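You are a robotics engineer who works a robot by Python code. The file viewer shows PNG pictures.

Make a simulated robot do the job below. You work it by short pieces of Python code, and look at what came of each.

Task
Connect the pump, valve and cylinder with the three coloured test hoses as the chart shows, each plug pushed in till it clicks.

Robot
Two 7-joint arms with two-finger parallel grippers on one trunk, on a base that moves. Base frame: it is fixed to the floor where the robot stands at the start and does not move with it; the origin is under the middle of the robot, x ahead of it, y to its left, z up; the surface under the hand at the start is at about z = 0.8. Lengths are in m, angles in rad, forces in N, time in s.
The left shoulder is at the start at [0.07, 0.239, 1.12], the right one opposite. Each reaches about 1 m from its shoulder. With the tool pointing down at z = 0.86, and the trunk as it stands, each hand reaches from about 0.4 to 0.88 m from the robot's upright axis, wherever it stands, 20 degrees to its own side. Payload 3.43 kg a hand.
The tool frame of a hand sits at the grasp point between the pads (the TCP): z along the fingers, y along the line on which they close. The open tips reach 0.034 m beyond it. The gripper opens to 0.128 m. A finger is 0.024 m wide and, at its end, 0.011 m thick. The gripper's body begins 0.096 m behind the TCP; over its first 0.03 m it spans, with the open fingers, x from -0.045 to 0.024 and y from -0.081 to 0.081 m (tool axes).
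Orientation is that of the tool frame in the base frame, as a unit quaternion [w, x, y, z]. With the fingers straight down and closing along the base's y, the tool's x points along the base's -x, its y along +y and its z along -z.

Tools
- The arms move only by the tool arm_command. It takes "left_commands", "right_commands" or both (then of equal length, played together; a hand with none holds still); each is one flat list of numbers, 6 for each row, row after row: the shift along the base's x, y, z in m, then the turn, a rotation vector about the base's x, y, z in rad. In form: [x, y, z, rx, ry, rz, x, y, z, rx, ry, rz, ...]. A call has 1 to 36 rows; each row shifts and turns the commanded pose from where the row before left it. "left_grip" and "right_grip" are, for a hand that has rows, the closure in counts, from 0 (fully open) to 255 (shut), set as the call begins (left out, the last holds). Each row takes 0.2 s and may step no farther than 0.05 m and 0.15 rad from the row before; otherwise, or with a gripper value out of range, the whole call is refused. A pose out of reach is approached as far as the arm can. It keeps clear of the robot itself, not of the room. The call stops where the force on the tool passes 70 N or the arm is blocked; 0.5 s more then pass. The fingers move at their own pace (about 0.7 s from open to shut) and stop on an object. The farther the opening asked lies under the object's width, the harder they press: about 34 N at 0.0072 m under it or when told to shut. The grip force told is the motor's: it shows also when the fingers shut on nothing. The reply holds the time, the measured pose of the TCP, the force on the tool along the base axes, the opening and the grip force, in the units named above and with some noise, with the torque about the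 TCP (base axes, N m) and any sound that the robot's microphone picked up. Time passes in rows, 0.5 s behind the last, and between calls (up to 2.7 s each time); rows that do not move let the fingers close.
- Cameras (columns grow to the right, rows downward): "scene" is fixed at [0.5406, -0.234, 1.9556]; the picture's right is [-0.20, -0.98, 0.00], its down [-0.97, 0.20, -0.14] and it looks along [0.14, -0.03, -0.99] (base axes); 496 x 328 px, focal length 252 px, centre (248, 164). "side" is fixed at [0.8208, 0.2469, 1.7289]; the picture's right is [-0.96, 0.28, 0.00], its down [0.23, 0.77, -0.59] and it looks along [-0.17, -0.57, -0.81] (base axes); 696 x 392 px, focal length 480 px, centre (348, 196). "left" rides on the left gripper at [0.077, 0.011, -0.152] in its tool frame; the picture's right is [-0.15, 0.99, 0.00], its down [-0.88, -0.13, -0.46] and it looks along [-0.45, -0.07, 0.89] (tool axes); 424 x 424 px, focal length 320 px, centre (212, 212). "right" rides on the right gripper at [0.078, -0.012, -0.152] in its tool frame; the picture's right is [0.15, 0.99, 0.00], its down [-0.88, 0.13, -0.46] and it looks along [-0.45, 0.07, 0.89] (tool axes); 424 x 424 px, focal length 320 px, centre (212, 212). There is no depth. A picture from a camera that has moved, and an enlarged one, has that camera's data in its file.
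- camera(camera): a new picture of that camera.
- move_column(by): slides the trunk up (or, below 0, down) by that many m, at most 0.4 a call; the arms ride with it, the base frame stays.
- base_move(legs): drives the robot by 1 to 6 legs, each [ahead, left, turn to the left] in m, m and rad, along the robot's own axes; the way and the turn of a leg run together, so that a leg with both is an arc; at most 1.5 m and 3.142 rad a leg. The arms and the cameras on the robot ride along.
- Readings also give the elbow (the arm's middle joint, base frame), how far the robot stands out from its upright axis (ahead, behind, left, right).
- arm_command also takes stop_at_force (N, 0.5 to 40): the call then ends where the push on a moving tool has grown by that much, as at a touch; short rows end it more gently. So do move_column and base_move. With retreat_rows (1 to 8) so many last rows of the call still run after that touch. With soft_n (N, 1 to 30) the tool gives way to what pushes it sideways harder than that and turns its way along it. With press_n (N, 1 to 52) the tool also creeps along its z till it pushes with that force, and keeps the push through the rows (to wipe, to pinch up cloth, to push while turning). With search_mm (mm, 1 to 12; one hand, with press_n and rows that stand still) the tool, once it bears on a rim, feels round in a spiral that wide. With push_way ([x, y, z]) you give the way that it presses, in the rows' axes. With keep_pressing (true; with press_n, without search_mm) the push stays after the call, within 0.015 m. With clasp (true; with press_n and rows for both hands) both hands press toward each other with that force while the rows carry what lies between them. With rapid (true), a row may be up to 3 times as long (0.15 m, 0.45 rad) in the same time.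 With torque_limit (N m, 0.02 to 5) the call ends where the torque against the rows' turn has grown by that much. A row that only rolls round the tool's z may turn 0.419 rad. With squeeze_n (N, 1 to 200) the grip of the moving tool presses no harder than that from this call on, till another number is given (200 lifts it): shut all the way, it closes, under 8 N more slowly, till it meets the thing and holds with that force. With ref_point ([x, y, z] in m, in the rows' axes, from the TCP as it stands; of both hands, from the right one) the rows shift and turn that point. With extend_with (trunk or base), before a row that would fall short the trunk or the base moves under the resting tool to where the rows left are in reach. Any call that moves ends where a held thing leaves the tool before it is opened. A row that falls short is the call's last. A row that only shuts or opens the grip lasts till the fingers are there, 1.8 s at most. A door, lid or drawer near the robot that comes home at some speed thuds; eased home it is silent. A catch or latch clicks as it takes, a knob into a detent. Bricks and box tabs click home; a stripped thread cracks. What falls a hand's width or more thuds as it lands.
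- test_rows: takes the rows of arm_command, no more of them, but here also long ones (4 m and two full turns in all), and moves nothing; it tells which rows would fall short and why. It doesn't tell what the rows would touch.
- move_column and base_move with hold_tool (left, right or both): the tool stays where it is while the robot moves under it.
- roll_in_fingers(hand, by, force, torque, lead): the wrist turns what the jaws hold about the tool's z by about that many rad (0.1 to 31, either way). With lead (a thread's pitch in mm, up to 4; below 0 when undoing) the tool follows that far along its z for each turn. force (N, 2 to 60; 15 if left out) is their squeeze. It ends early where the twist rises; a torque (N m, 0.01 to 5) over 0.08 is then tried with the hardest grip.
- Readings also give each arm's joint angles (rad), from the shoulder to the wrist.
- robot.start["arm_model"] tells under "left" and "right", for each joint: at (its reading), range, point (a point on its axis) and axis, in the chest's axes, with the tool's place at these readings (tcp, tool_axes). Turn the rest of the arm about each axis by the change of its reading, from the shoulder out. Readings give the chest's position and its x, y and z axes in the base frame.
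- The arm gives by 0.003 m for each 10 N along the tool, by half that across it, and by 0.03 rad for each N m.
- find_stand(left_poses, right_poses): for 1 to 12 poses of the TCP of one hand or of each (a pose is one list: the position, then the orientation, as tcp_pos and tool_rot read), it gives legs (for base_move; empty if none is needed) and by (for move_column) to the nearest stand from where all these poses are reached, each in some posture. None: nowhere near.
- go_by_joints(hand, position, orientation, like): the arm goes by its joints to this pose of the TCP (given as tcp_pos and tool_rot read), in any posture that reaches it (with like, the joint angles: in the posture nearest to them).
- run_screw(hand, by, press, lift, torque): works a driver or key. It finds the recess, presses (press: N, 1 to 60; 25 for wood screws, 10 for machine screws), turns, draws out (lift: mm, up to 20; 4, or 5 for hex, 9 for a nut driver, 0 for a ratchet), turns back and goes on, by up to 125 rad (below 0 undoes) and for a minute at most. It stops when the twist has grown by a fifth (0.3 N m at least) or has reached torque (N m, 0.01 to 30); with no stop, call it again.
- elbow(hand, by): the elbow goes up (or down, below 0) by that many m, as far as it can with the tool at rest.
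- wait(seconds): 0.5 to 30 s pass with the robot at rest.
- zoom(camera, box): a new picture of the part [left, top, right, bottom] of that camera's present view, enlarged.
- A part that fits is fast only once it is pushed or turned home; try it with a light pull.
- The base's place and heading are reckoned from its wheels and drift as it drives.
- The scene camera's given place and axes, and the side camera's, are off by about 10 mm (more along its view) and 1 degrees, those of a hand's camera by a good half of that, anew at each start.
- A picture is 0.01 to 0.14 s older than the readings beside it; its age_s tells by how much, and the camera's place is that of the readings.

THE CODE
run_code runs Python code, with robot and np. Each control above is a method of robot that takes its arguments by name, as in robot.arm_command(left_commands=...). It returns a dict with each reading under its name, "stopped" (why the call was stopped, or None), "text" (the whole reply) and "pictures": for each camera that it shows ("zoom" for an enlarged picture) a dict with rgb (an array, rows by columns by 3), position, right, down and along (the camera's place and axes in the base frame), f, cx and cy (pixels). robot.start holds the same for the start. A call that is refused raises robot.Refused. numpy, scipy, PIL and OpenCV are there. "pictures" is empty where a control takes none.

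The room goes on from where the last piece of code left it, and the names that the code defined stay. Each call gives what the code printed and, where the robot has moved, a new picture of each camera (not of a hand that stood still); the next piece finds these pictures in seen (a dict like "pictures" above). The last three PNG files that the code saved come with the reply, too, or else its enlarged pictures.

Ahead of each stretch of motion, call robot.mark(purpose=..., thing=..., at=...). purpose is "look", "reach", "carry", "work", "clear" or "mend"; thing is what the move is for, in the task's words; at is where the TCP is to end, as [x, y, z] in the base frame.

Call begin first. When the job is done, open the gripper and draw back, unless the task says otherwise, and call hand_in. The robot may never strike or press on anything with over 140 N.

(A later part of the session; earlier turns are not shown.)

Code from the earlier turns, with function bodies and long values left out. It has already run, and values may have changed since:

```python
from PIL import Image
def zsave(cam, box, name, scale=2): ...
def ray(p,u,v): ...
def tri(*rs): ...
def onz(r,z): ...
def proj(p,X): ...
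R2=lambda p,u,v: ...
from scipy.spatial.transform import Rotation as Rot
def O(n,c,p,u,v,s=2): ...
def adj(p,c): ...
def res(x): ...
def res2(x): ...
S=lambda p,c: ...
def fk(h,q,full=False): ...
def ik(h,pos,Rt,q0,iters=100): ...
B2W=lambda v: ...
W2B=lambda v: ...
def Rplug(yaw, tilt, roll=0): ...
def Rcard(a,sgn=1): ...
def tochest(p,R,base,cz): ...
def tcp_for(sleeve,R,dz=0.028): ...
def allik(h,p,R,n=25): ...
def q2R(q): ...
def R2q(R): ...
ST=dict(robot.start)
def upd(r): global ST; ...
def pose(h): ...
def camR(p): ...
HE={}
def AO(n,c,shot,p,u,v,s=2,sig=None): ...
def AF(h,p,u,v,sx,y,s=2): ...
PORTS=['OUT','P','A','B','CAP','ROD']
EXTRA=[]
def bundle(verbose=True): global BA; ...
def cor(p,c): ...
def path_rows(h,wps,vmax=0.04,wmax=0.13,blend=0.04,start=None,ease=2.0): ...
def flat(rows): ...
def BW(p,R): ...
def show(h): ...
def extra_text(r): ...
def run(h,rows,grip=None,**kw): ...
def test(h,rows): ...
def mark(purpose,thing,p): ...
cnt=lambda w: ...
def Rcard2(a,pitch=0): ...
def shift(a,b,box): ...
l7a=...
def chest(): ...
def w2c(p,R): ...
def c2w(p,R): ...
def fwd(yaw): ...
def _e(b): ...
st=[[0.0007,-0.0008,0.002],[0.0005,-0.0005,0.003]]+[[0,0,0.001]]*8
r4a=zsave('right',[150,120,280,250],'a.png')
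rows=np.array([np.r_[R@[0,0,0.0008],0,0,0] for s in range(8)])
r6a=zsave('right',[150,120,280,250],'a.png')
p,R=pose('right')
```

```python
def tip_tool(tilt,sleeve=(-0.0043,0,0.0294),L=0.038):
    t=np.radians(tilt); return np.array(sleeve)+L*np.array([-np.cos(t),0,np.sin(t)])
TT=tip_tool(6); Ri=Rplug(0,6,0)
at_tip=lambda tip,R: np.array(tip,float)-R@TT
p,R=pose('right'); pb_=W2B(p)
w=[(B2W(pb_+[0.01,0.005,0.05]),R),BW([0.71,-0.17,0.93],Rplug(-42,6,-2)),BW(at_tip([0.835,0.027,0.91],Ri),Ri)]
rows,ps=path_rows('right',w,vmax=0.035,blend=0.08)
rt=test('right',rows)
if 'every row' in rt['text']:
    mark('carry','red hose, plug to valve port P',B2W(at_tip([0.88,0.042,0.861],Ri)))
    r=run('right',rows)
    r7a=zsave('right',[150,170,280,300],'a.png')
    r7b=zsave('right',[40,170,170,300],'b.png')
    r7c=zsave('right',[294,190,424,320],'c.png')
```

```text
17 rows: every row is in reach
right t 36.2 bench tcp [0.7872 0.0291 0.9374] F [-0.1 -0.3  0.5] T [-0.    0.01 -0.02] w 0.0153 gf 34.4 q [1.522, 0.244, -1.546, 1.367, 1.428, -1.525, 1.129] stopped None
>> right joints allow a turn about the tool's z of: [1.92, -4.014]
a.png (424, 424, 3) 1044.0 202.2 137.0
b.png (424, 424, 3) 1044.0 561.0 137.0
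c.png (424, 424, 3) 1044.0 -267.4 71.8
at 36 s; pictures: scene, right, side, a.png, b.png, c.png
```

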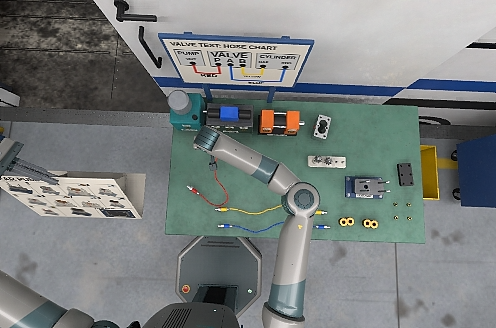

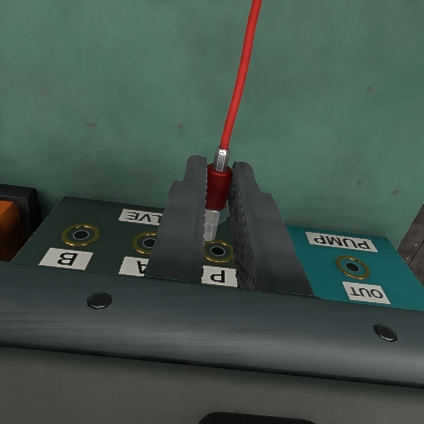

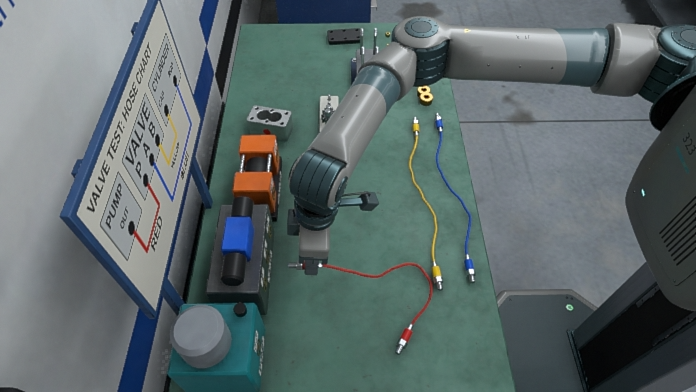

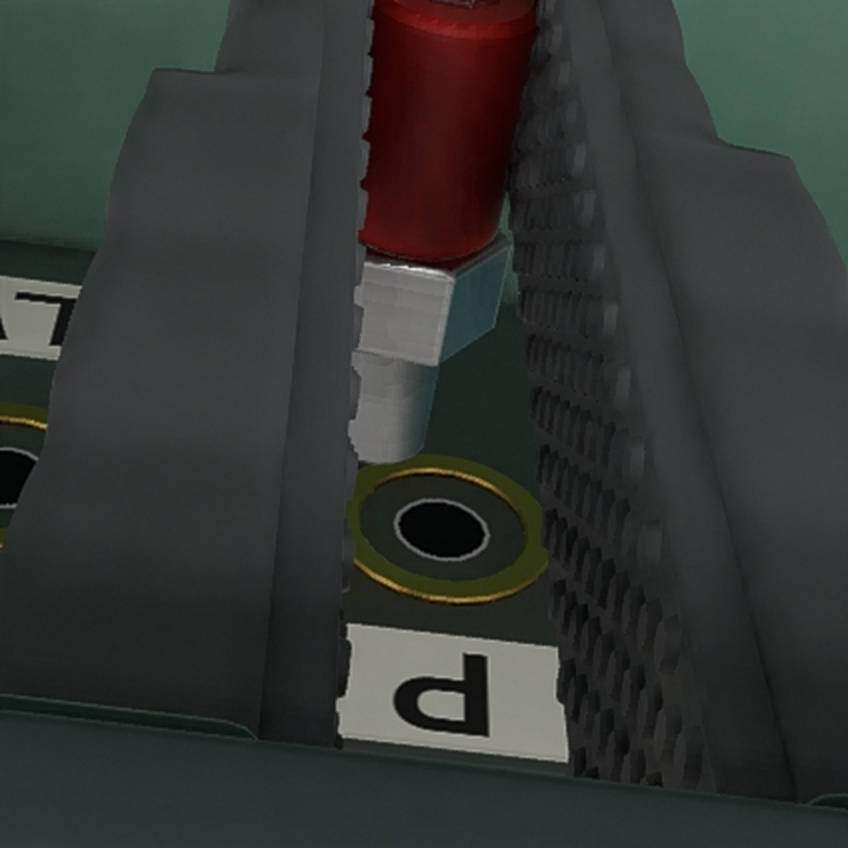

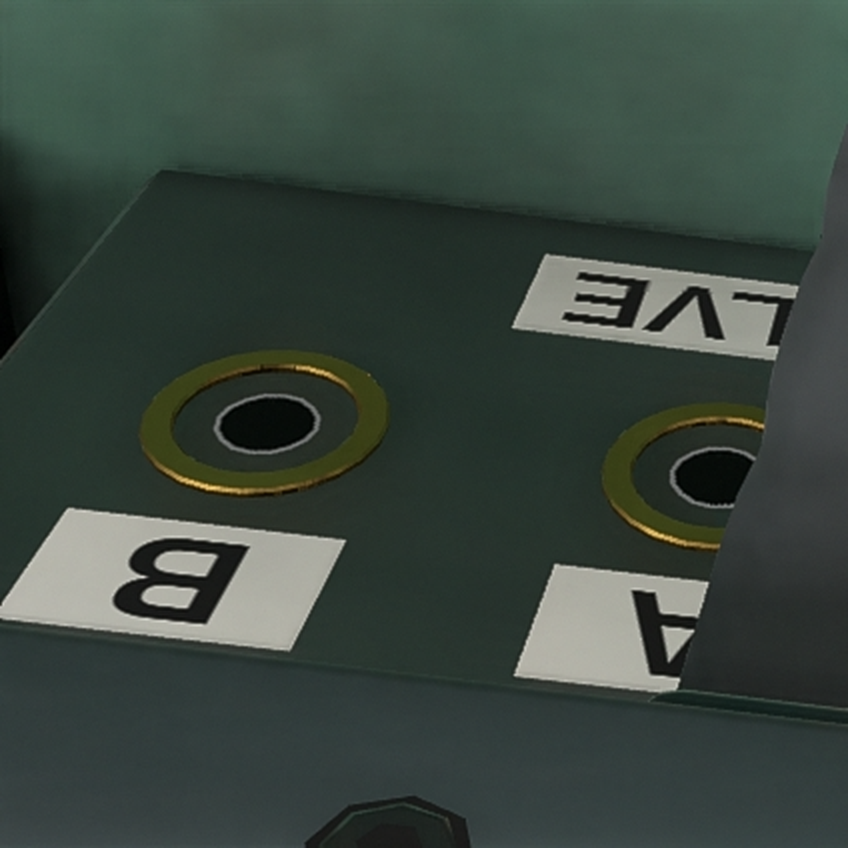

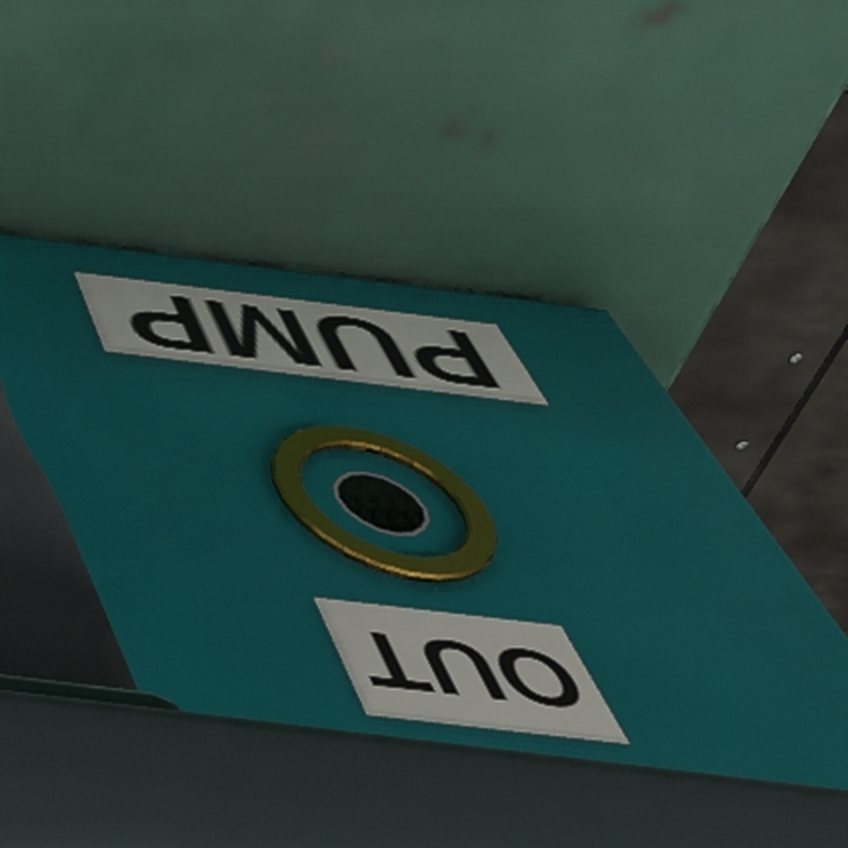

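```python
AO('P','right',5,r7a,441,530);AO('B','right',5,r7b,267,424);AO('A','right',5,r7b,719,478);AO('OUT','right',5,r7c,382,503)
bundle()
for n in PORTS: print(n,W2B(BA['X'][n]).round(4),BA['sd']['X'][n].round(4))
for p_,uv in[(r7b,(163,170)),(r7b,(800,246)),(r7c,(607,310)),(r7c,(5,234))]: print('bottom edge',W2B(onz(R2(cor(p_,'right'),*uv),0.8)).round(4))
def onn(r,n):
    o,d=r; o=W2B(o);d=W2B(d); return (o+d*(n-o[0])/d[0])
for nm,p_,uv in[('P',r7a,(441,530)),('A',r7b,(719,478)),('B',r7b,(267,424)),('OUT',r7c,(382,503)),('Pl',r7a,(399,526)),('Pr',r7a,(484,534))]: print(nm,onn(R2(cor(p_,'right'),*uv),0.886).round(4))
p,R=pose('right'); print('tip',W2B(p+R@TT).round(4),(2*proj(cor(r7a,'right'),p+R@TT)).round(0))
lc=robot.zoom(camera='left',box=[70,0,370,300])['pictures']['zoom']; print(shift(l7a,lc,(45,238,75,260)),shift(l7a,lc,(172,125,192,150)))
```

```text
scene [ 0.0101  0.0042  0.0144 -0.0004  0.0179  0.0238] [0.0054 0.005  0.0024 0.0044 0.0047 0.0019]
side [ 0.0008  0.009  -0.001  -0.0042 -0.0062 -0.0032] [0.0042 0.0032 0.0026 0.0029 0.0037 0.0028]
left [-0.0026 -0.0003 -0.005  -0.01   -0.0056 -0.0057] [0.0006 0.0007 0.0011 0.0019 0.002  0.0019]
right [-0.0029  0.0065  0.005  -0.0008 -0.001  -0.005 ] [0.0006 0.0008 0.0011 0.003  0.0028 0.0025]
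base [-0.0002  0.0007  0.0021] zt 0.8002 0.0006 zp 0.8603 fg [-0.0005  0.0004  0.    ] cost 40.5
bad [('chBL', ('scene', 0), [0.1, -2.4]), ('rL', ('left', 4), [-1.6, 2.9])]
OUT [0.8858 0.1682 0.8587] [0.0014 0.001  0.0017]
P [0.8853 0.0422 0.8605] [0.0014 0.0007 0.0019]
A [ 0.885  -0.0177  0.8611] [0.0012 0.0009 0.0019]
B [ 0.8852 -0.0775  0.8611] [0.0011 0.0011 0.0018]
CAP [ 0.8856 -0.1779  0.8599] [0.0011 0.0013 0.0021]
ROD [ 0.8855 -0.2884  0.8602] [0.001  0.0015 0.0022]
bottom edge [ 0.8872 -0.1155  0.8   ]
bottom edge [ 0.886  -0.0157  0.8   ]
bottom edge [0.887  0.2291 0.8   ]
bottom edge [0.8873 0.1259 0.8   ]
P [0.886  0.0424 0.8594]
A [ 0.886  -0.0178  0.8598]
B [ 0.886 -0.078  0.86 ]
OUT [0.886  0.1683 0.8584]
Pl [0.886  0.0366 0.8596]
Pr [0.886  0.0484 0.8591]
tip [0.8325 0.0288 0.9084] [388. 424.]
(0, 0, 0.995) (0, 0, 0.999)
at 36 s; pictures: 082_zoom.png
```

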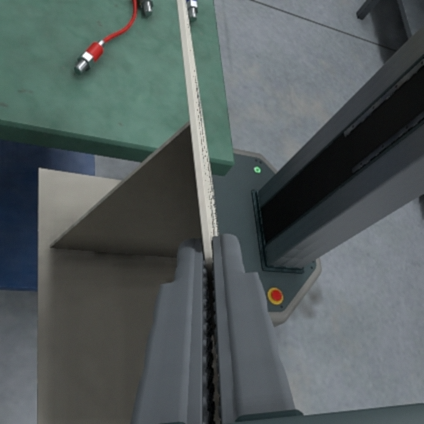

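```python
def tool_ray(pic,u,v,s=2):
    t,Rm=HE['right']; k=BA['C']['right']; t=t+Rm@k[:3]; Rm=Rm@Rot.from_rotvec(k[3:]).as_matrix()
    d=Rm@np.array([(u/s-pic['cx'])/pic['f'],(v/s-pic['cy'])/pic['f'],1]); return t,d/np.linalg.norm(d)
print('tip',onz(tool_ray(r7a,377,432),0.0334),'sleeve',onz(tool_ray(r6a,435,435),0.0294),'ferrule',onz(tool_ray(r6a,476,183),0.0268))
TT=np.array([-0.0425,-0.0007,0.0334])
tgt=at_tip([0.8805,0.0423,0.860],Ri)
rows,ps=path_rows('right',[BW(tgt+[-0.018,-0.002,0.006],Ri),BW(tgt,Ri)],vmax=0.02,blend=0.015)
r=run('right',rows)
r8a=zsave('right',[170,195,255,280],'a.png')
r8b=zsave('right',[20,170,170,300],'b.png')
s8=zsave('side',[240,235,340,295],'c.png')
p,R=pose('right'); print('tip',W2B(p+R@TT).round(4),(2*proj(cor(r8a,'right'),p+R@TT)).round(0),'hole',(2*proj(cor(r8a,'right'),B2W([0.886,0.0423,0.860]))).round(0))
```

```text
tip [-0.0425  0.0002  0.0334] sleeve [-0.0043  0.0002  0.0294] ferrule [ 0.0206 -0.0002  0.0268]
right t 38.4 bench tcp [0.8351 0.0407 0.8898] F [0.2 1.  0.5] T [ 0.01  0.02 -0.02] w 0.0153 gf 33.5 q [1.468, 0.134, -1.578, 1.089, 1.4, -1.442, 0.965] stopped None
>> right joints allow a turn about the tool's z of: [2.094, -3.84]
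a.png (424, 424, 3) 1596.8 209.5 84.8
b.png (424, 424, 3) 904.8 542.7 147.0
c.png (392, 696, 3) 3137.9 726.9 -254.8
tip [0.8809 0.0399 0.8611] [346. 399.] hole [370. 453.]
at 38 s; pictures: scene, right, side, a.png, b.png, c.png
```

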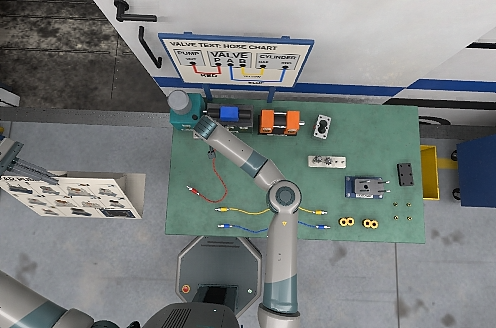

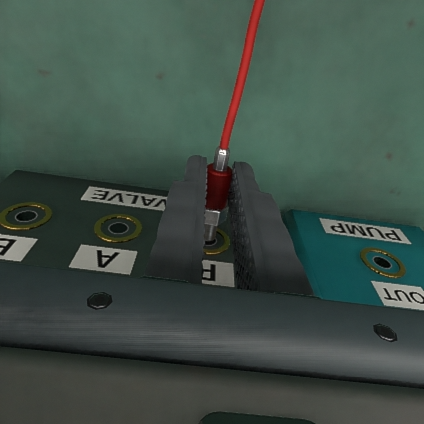

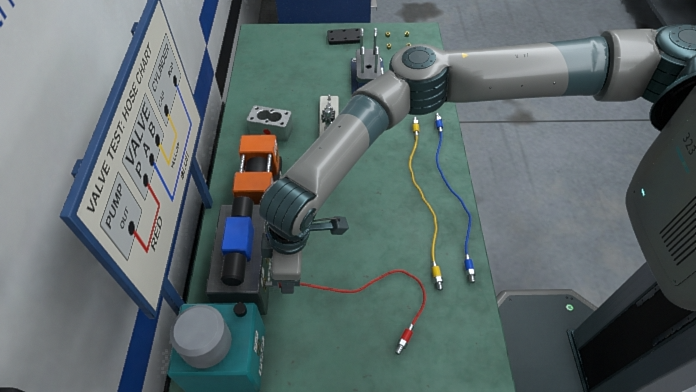

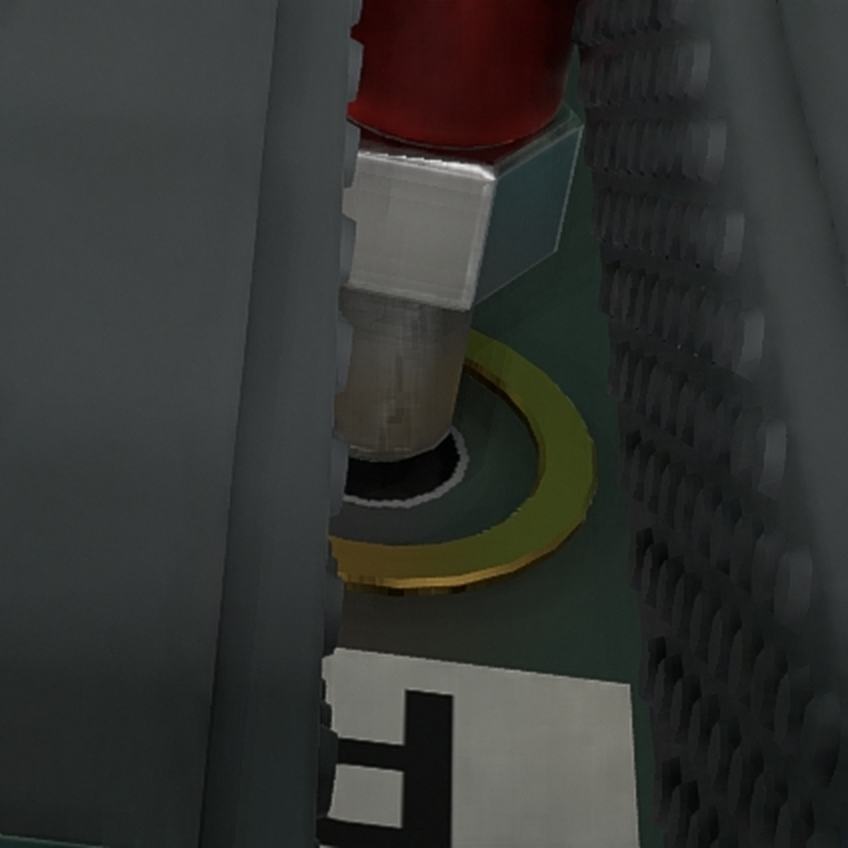

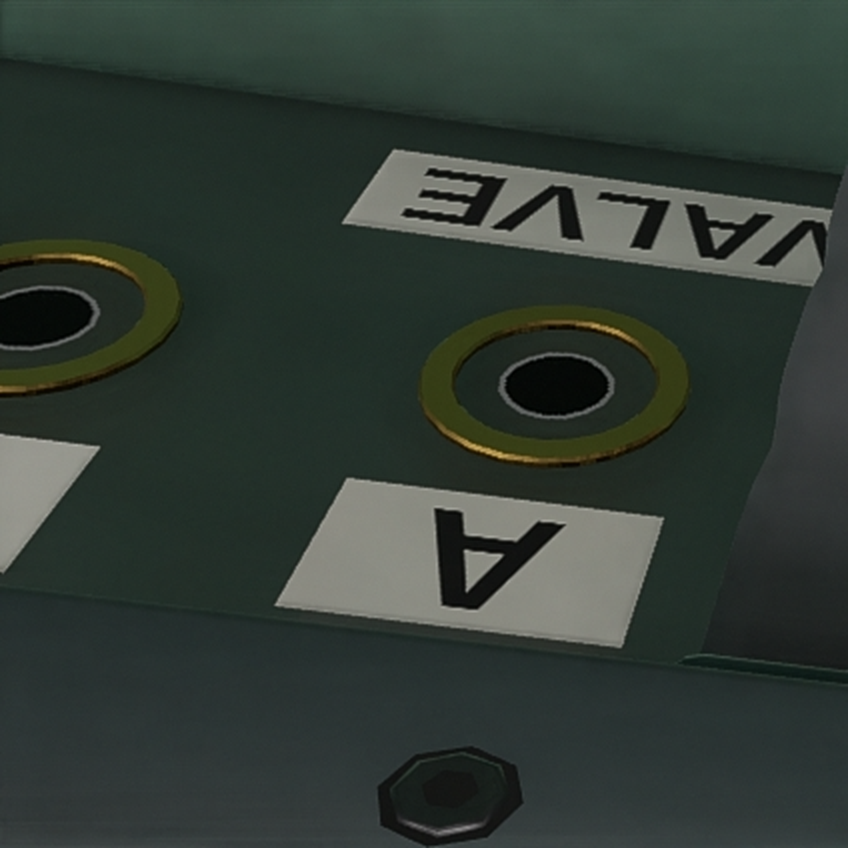

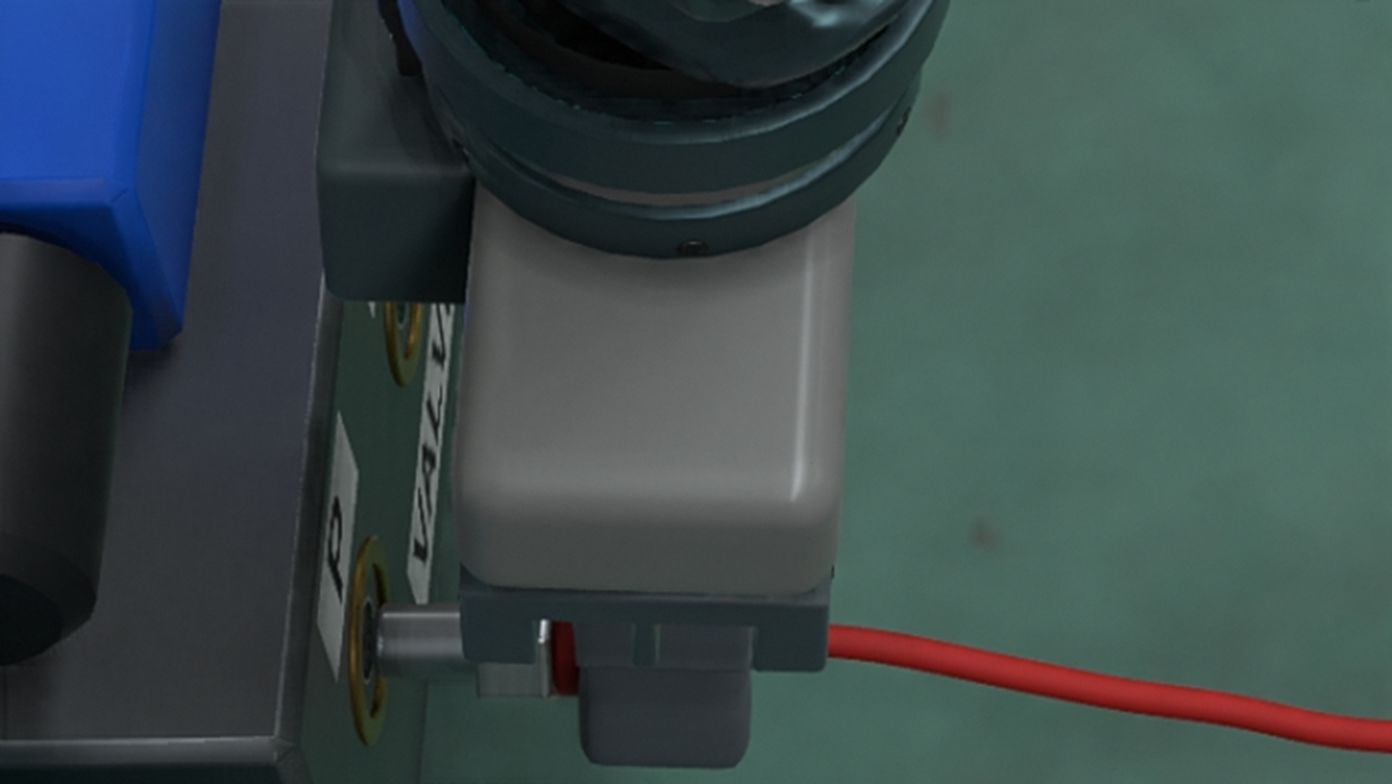

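```python
def crop(p,box,name,k=4):
    im=Image.fromarray(p['rgb']).crop([b//2 for b in box]); im=im.resize((im.width*2*k,im.height*2*k),Image.BICUBIC)
    a=np.clip(np.array(im).astype(float)*1.7,0,255).astype('uint8'); Image.fromarray(a).save(name)
crop(s8,(320,520,520,760),'a.png')
AO('A','right',6,r8b,557,385);AO('B','right',6,r8b,38,318)
r8c=zsave('right',[340,220,424,304],'b.png')
```

```text
b.png (424, 424, 3) 1615.8 -646.1 -40.4
at 38 s; pictures: a.png, b.png
```

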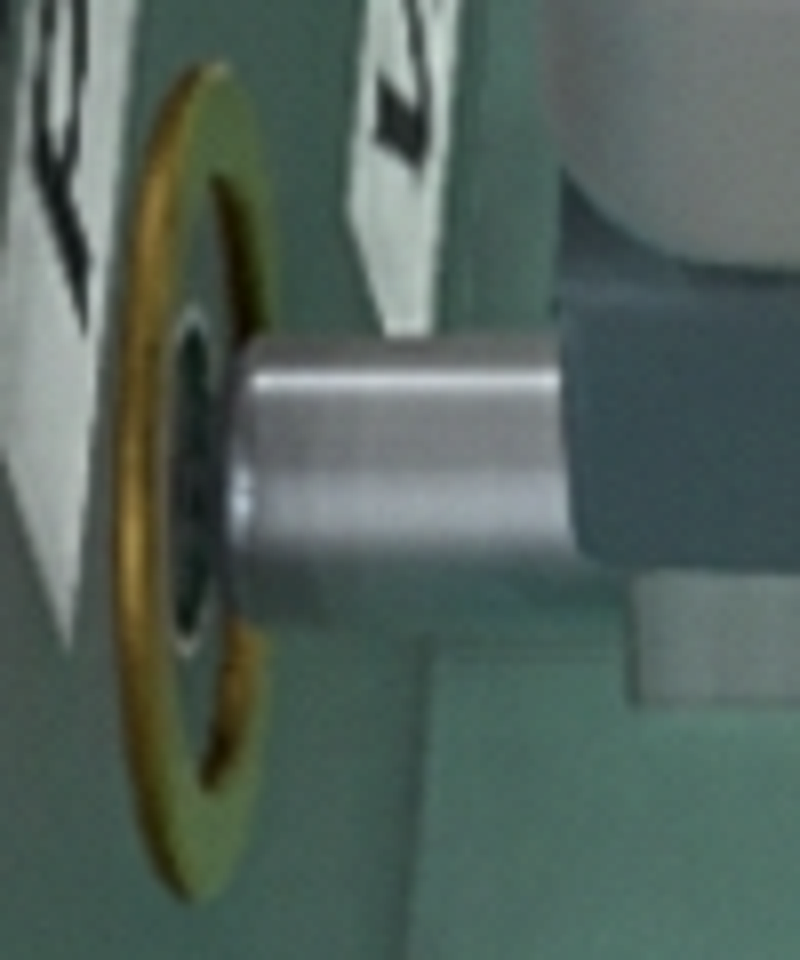

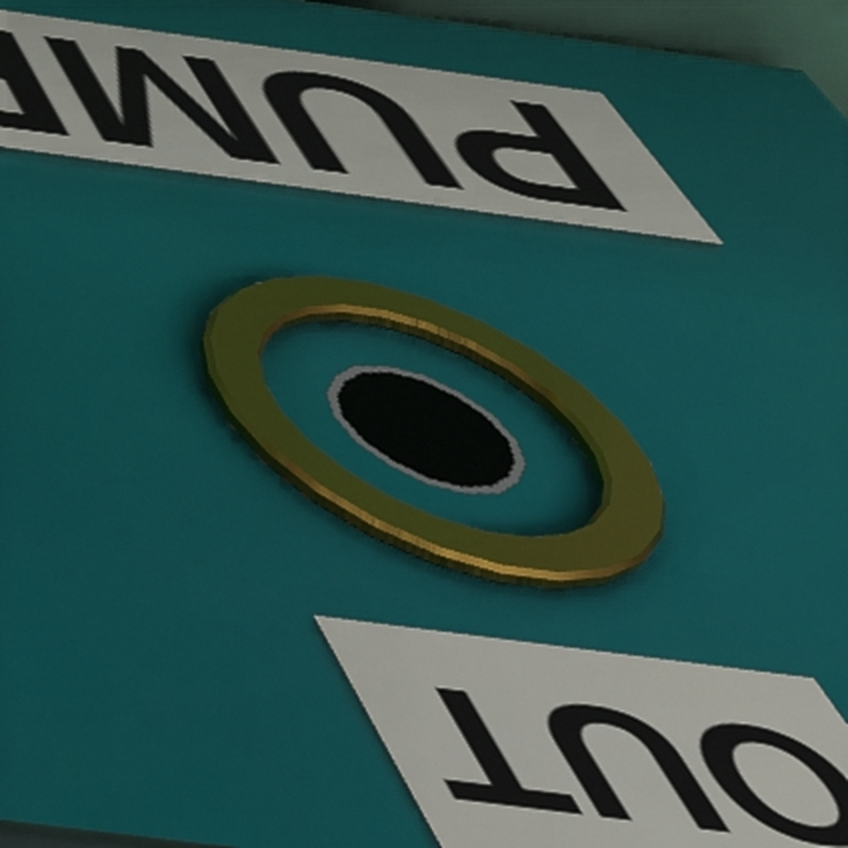

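```python
AO('OUT','right',6,r8c,426,429); AO('P','right',6,r8a,380,454)
Nw=[float(v) for v in B2W([1,0,0])]
pre_P=pose('right')
mark('work','red hose, plug pushed into valve port P till it clicks',B2W(W2B(pre_P[0])+[0.017,0,0]))
r=run('right',np.zeros((4,6)),press_n=25,search_mm=3,push_way=Nw)
print(r['text'])
r9a=zsave('right',[150,150,280,280],'a.png')
s9=zsave('side',[240,235,340,295],'c.png')
```

```text
right t 44.5 bench tcp [0.86   0.0404 0.8928] F [-9.5 -1.3  4.6] T [-0.07 -0.02 -0.05] w 0.0153 gf 33.8 q [1.463, -0.04, -1.513, 0.611, 1.508, -1.559, 0.644] stopped stopped in row 4 (right hand): it sank and bears again, or is held from two sides; the commanded pose is now the measured one
>> right joints allow a turn about the tool's z of: [2.269, -3.491] | the right tool went since the first touch: [0.0161, -0.0048, 0.0022] | heard: snap | stopped in row 4 (right hand): it sank and bears again, or is held from two sides; the commanded pose is now the measured one
t: 44.5
left_tcp_pos: [0.7534, 0.3666, 1.114]
left_tool_rot: [-0.431, -0.623, 0.652, -0.034]
left_wrist_force: [0.7, -0.2, -2.7]
left_mean force: [-0.07, -0.03, -2.81]
left_wrist_torque: [-0.05, -0.16, 0.0]
left_gripper_width: 0.0028
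left_grip_force: 34.3
left_joint angles: [1.836, 1.103, -1.824, 1.037, -0.632, 2.014, -1.211]
left_elbow: [0.534, 0.5334, 1.2475]
right_tcp_pos: [0.8402, -0.188, 0.8928]
right_tool_rot: [-0.032, 0.131, 0.991, 0.012]
right_wrist_force: [-9.5, 1.3, 4.6]
right_mean force: [-9.62, 2.78, 0.66]
right_wrist_torque: [-0.07, 0.0, -0.05]
right_gripper_width: 0.0153
right_grip_force: 33.8
right_joint angles: [1.463, -0.04, -1.513, 0.611, 1.508, -1.559, 0.644]
right_elbow: [0.524, -0.2921, 1.1522]
right joints allow a turn about the tool's z of: [2.269, -3.491]
the right tool went since the first touch: [0.0161, -0.0048, 0.0022]
trunk travel left (down, up): [-0.677, 0.263]
robot x, y, heading: [0.0989, 0.0224, -0.267]
stands out: [0.842, 0.299, 0.732, 0.299]
chest position: [0.1043, 0.0239, 1.1965]
chest axes: [[0.9644, -0.2643, -0.0036], [0.2643, 0.9644, -0.0022], [0.0041, 0.0012, 1.0]]
heard: snap
stopped in row 4 (right hand): it sank and bears again, or is held from two sides; the commanded pose is now the measured one
a.png (424, 424, 3) 1044.0 202.2 202.2
c.png (392, 696, 3) 3137.9 726.9 -254.8
at 45 s; pictures: scene, right, side, a.png, c.png
```

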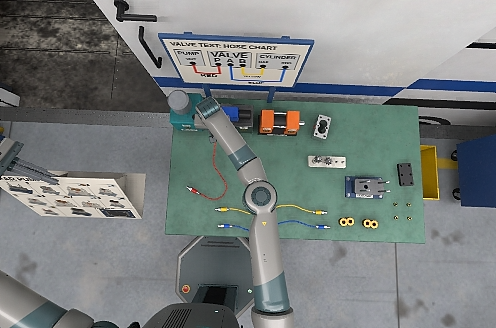

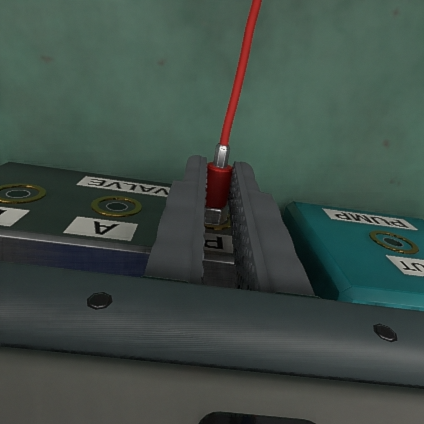

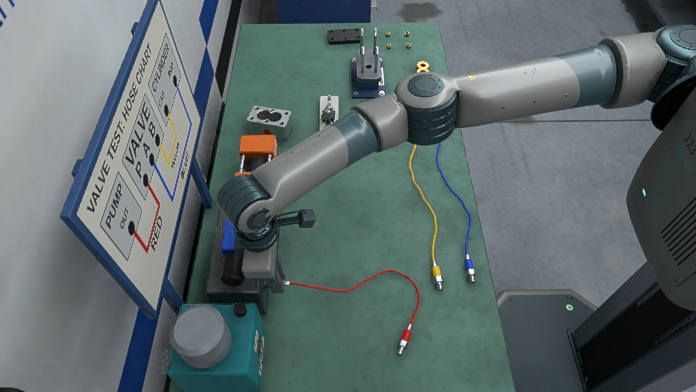

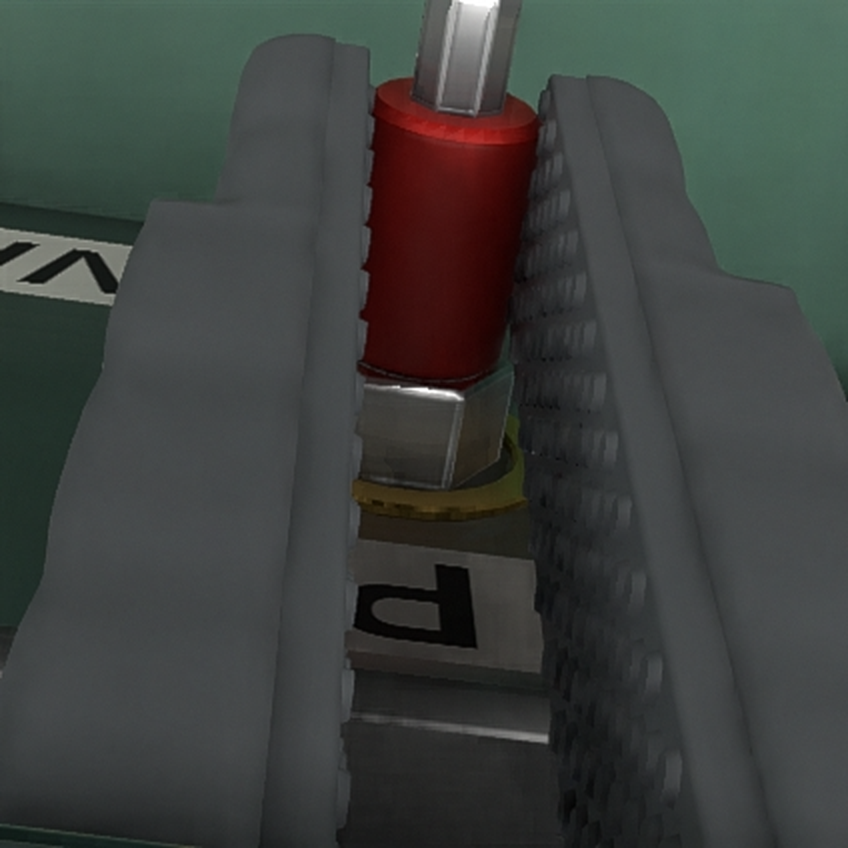

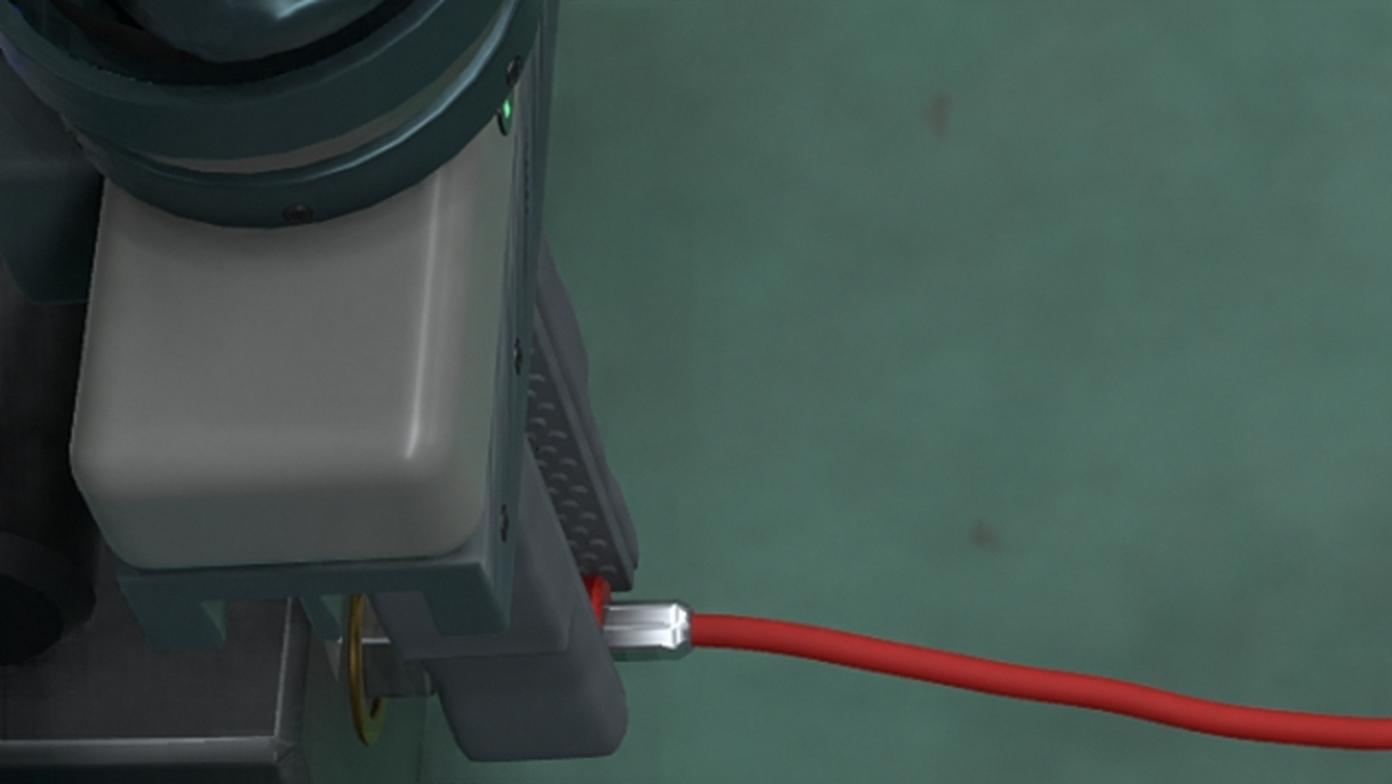

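```python
inP=pose('right')
def step(v,n=1): return np.tile(np.r_[B2W(v),0,0,0],(n,1))
def meanF(h='right'): return W2B(ST[h+'_mean force']).round(1)
mark('work','red hose, light pull on the plug in port P',inP[0])
r=run('right',np.vstack([step([-0.0006,0,0],2),np.zeros((3,6))])); print(meanF())
```

```text
right t 45.6 bench tcp [0.8599 0.0404 0.8927] F [-0.7  0.3  0.9] T [-0.03 -0.05 -0.01] w 0.0153 gf 33.9 q [1.463, -0.031, -1.513, 0.632, 1.506, -1.557, 0.656] stopped None
>> right joints allow a turn about the tool's z of: [2.269, -3.491]
[-3.4 -0.1  1.4]
at 46 s; pictures: scene, side
```

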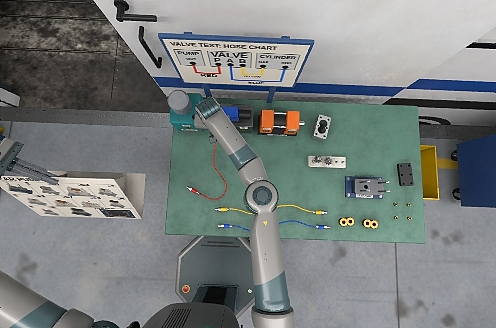

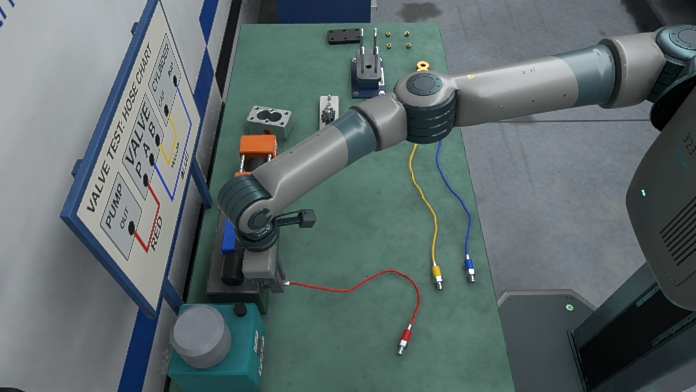

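```python
r=run('right',step([-0.0006,0,0],7),stop_at_force=5)
r10a=zsave('right',[150,150,280,280],'a.png')
s10=zsave('scene',[178,160,238,220],'b.png')
s10b=zsave('side',[370,250,470,370],'c.png')
```

```text
right t 47.3 bench tcp [0.8597 0.0405 0.8925] F [ 2.6 -1.3 -2. ] T [ 0.02 -0.1  -0.03] w 0.0153 gf 34.5 q [1.463, -0.019, -1.513, 0.661, 1.501, -1.552, 0.675] stopped stopped in row 6 (right hand): the force on the tool changed by as much as was asked; the commanded pose now lies on the row's line, as far along as the tool got
>> right joints allow a turn about the tool's z of: [2.269, -3.491] | stopped in row 6 (right hand): the force on the tool changed by as much as was asked; the commanded pose now lies on the row's line, as far along as the tool got
a.png (424, 424, 3) 1044.0 202.2 202.2
b.png (328, 496, 3) 1375.1 466.7 21.9
c.png (392, 696, 3) 1568.9 112.8 -176.4
at 47 s; pictures: scene, side, a.png, b.png, c.png
```

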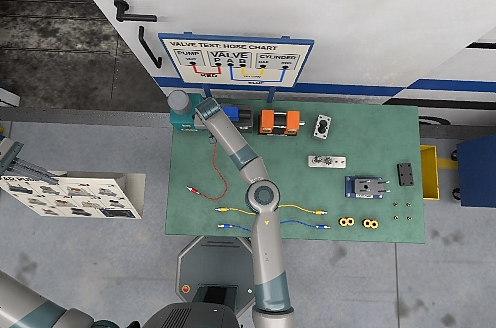

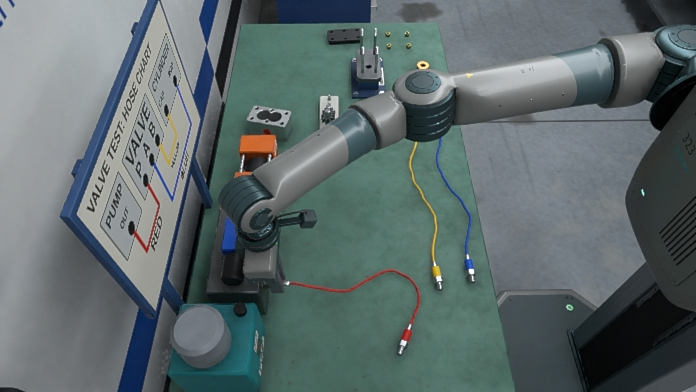

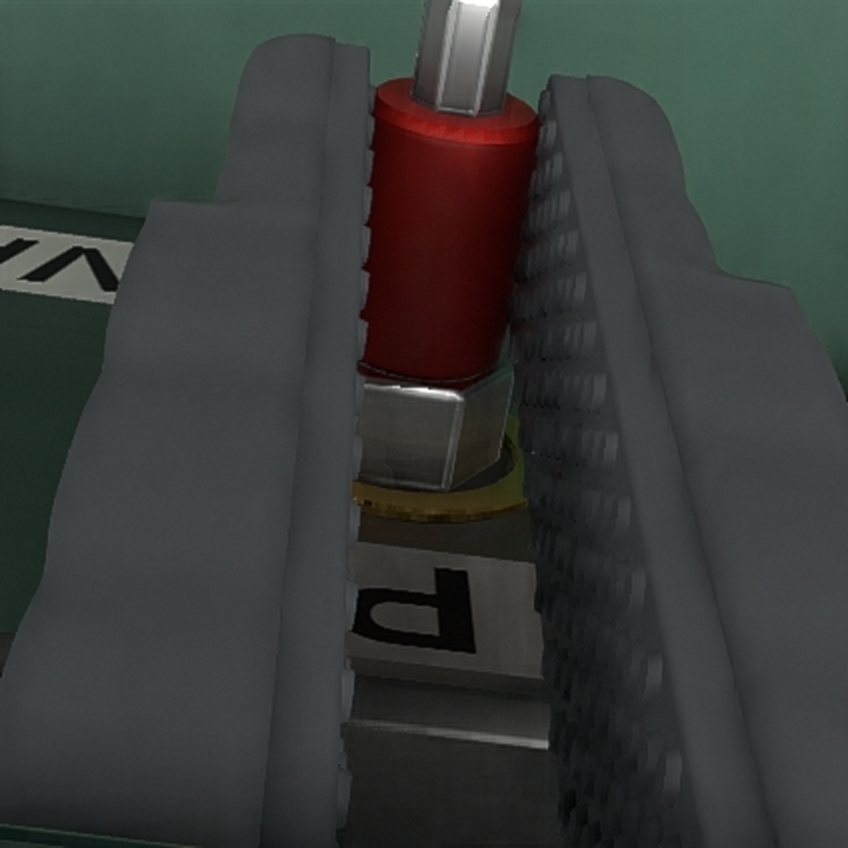

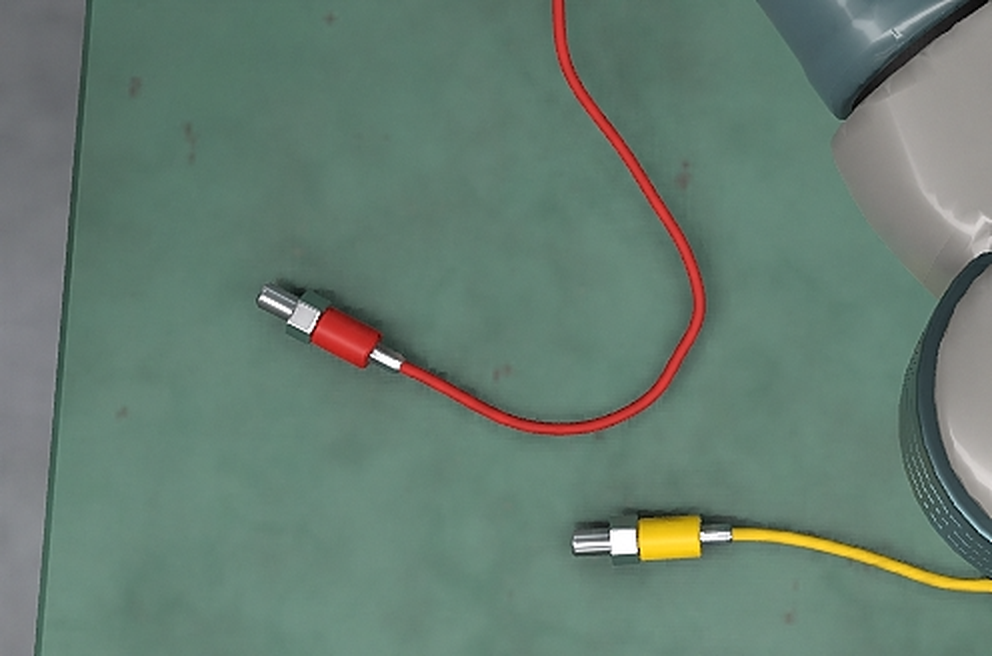

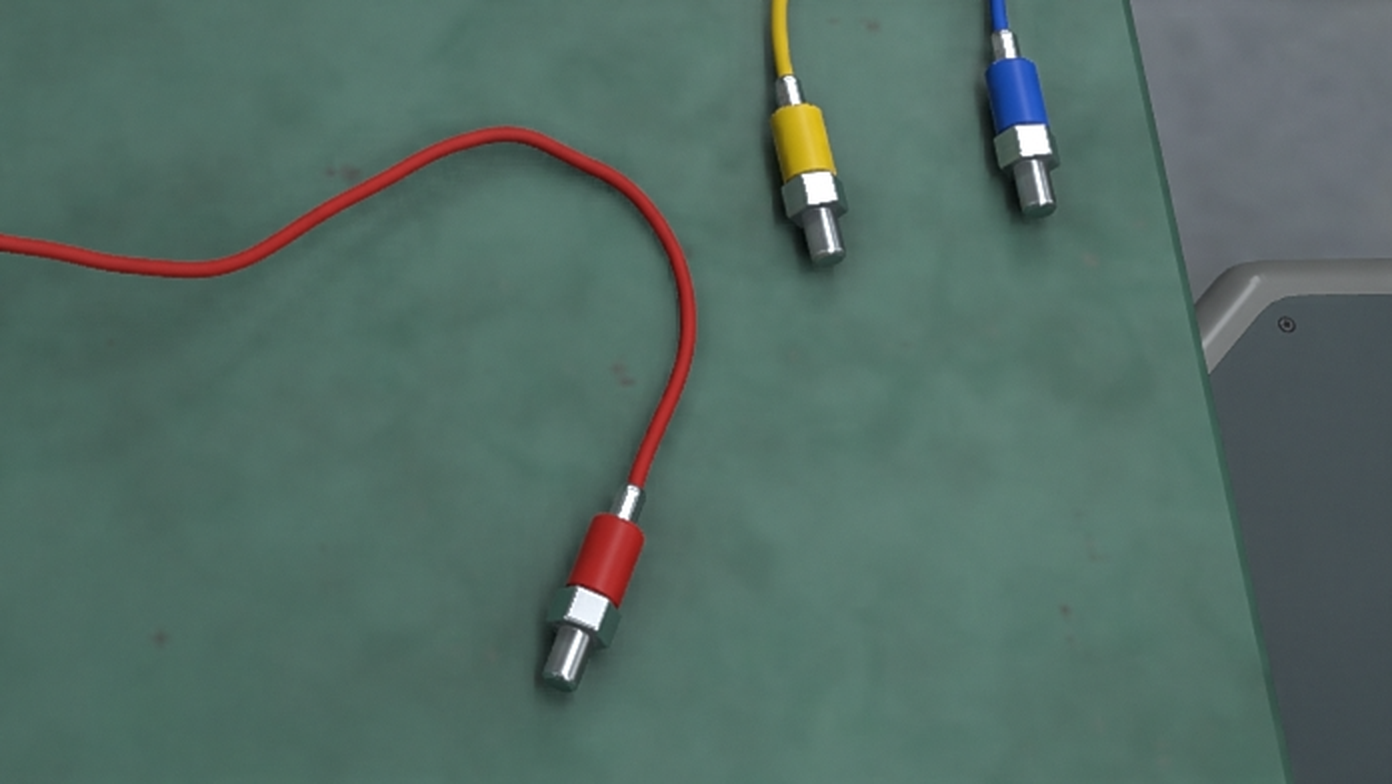

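```python
bundle()
for n in PORTS: print(n,W2B(BA['X'][n]).round(4),BA['sd']['X'][n].round(4))
p,R=inP
sv_t=onz(tool_ray(r9a,437,234),0.0294); print('sleeve in tool',sv_t,'bench',W2B(p+R@sv_t).round(4))
p,R=pre_P; print('pre sleeve',W2B(p+R@[-0.0043,0.0002,0.0294]).round(4),'tip',W2B(p+R@[-0.0425,0.0002,0.0334]).round(4))
ZA=0.8089
def plug_from(pic,cam,sleeve,tip,fer,z=None):
    c=cor(pic,cam); z=ZA if z is None else z
    s,t,f=[W2B(onz(R2(c,*uv),z)) for uv in(sleeve,tip,fer)]
    d=t-f; return s.round(4),round(float(np.degrees(np.arctan2(d[1],d[0]))),1),round(float(np.linalg.norm(t-s)),4),round(float(np.linalg.norm(f-s)),4)
print('red L scene',plug_from(s10,'scene',(347,337),(260,295),(401,365)))
print('red L side',plug_from(s10b,'side',(605,561),(560,680),(635,487)))
print('yel L scene',plug_from(s10,'scene',(669,538),(572,542),(732,535)))
print('yel L side',plug_from(s10b,'side',(803,142),(828,255),(786,77)))
```

```text
scene [ 0.0102  0.0042  0.0138 -0.0003  0.0177  0.0238] [0.0053 0.0049 0.0023 0.0044 0.0047 0.0018]
side [ 0.0006  0.0091 -0.0017 -0.0042 -0.0061 -0.0034] [0.0041 0.0032 0.0024 0.0028 0.0036 0.0027]
left [-0.0026 -0.0003 -0.0052 -0.0102 -0.0055 -0.0056] [0.0005 0.0007 0.0011 0.0019 0.002  0.0019]
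right [-0.003   0.0066  0.0048 -0.0008 -0.0008 -0.005 ] [0.0006 0.0008 0.001  0.0029 0.0028 0.0025]
base [-0.0002  0.0007  0.0022] zt 0.8002 0.0006 zp 0.8601 fg [-0.0005  0.0004  0.    ] cost 42.0
bad [('chBL', ('scene', 0), [0.1, -2.4]), ('rL', ('left', 4), [-1.6, 3.0])]
OUT [0.8861 0.1685 0.8581] [0.0012 0.0008 0.0014]
P [0.8856 0.0427 0.8604] [0.0013 0.0005 0.0018]
A [ 0.8851 -0.0176  0.861 ] [0.0011 0.0008 0.0017]
B [ 0.8854 -0.0775  0.861 ] [0.0009 0.001  0.0016]
CAP [ 0.8858 -0.1778  0.8598] [0.001  0.0012 0.0021]
ROD [ 0.8857 -0.2884  0.8601] [0.001  0.0014 0.0021]
sleeve in tool [-0.0038  0.0003  0.0294] bench [0.8619 0.0411 0.8632]
pre sleeve [0.8425 0.0408 0.861 ] tip [0.8809 0.0408 0.8611]
red L scene (array([0.6107, 0.1313, 0.8089]), 66.2, 0.0399, 0.025)
red L side (array([0.611 , 0.1336, 0.8089]), 64.9, 0.0386, 0.0252)
yel L scene (array([ 0.5348, -0.0041,  0.8089]), 94.6, 0.0392, 0.0255)
yel L side (array([ 0.5351, -0.0039,  0.8089]), 95.1, 0.0399, 0.0239)
at 47 s; pictures: none, as the robot has not moved
```

```python
TG=10
def grasp_pose(sv,yaw,tilt=TG,roll=0):
    R=Rplug(yaw,tilt,roll); t=np.radians(tilt)
    ztcp=0.8016+0.034*np.cos(t)+0.012*np.sin(t)
    G=np.array([sv[0],sv[1],ZA])-0.0035*fwd(yaw)
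    d=(ztcp-ZA)/(-R[2,2])
    return G-d*R[:,2],R,d
def release_and_go(next_name,sv,yaw,mid,thing_old,openw=0.034,tilt=TG,go=True):
    tg,Rg,d=grasp_pose(sv,yaw,tilt)
    p,R=pose('right'); pb_=W2B(p)
    w=[(B2W(pb_+[-0.012,0,0.05]),R)]+[BW(m,Rm) for m,Rm in mid]+[BW(tg-0.05*Rg[:,2],Rg),BW(tg-0.014*Rg[:,2],Rg)]
    rows,ps=path_rows('right',w,vmax=0.038,blend=0.05)
    rt=test('right',rows)
    print('min tip z',min((p_+0.034*R_[:,2])[2] for p_,R_ in ps[3:-3]).round(3),'d',d)
    if go and 'every row' in rt['text']:
        mark('clear',thing_old,w[0][0])
        run('right',np.zeros((1,6)),grip=cnt(openw))
        mark('reach',next_name,B2W(tg))
        run('right',rows)
    return tg,Rg
tg,Rg=release_and_go('red hose, plug for pump OUT',(0.611,0.1325),65.5,[],'red hose, plug in valve port P')
r11a=zsave('right',[150,120,280,250],'a.png')
s11=zsave('side',[240,235,340,295],'c.png')
```

```text
14 rows: every row is in reach
min tip z 0.859 d 0.02870330950173559
right t 48.6 bench tcp [0.8575 0.0417 0.8915] F [-0.5  0.4 -0.2] T [ 0.01 -0.03  0.02] w 0.0341 gf 0.1 q [1.461, -0.03, -1.511, 0.639, 1.504, -1.56, 0.663] stopped None
>> right joints allow a turn about the tool's z of: [2.269, -3.665]
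right t 52.9 bench tcp [0.6049 0.1242 0.8496] F [-1.  -0.5 -0.3] T [-0.05  0.03 -0.01] w 0.0341 gf 0.0 q [1.356, 0.215, -1.613, 1.841, 1.267, -1.396, 0.494] stopped None
>> right joints allow a turn about the tool's z of: [2.793, -3.491]
a.png (424, 424, 3) 1044.0 202.2 300.1
c.png (392, 696, 3) 3137.9 726.9 -254.8
at 53 s; pictures: scene, right, side, a.png, c.png
```

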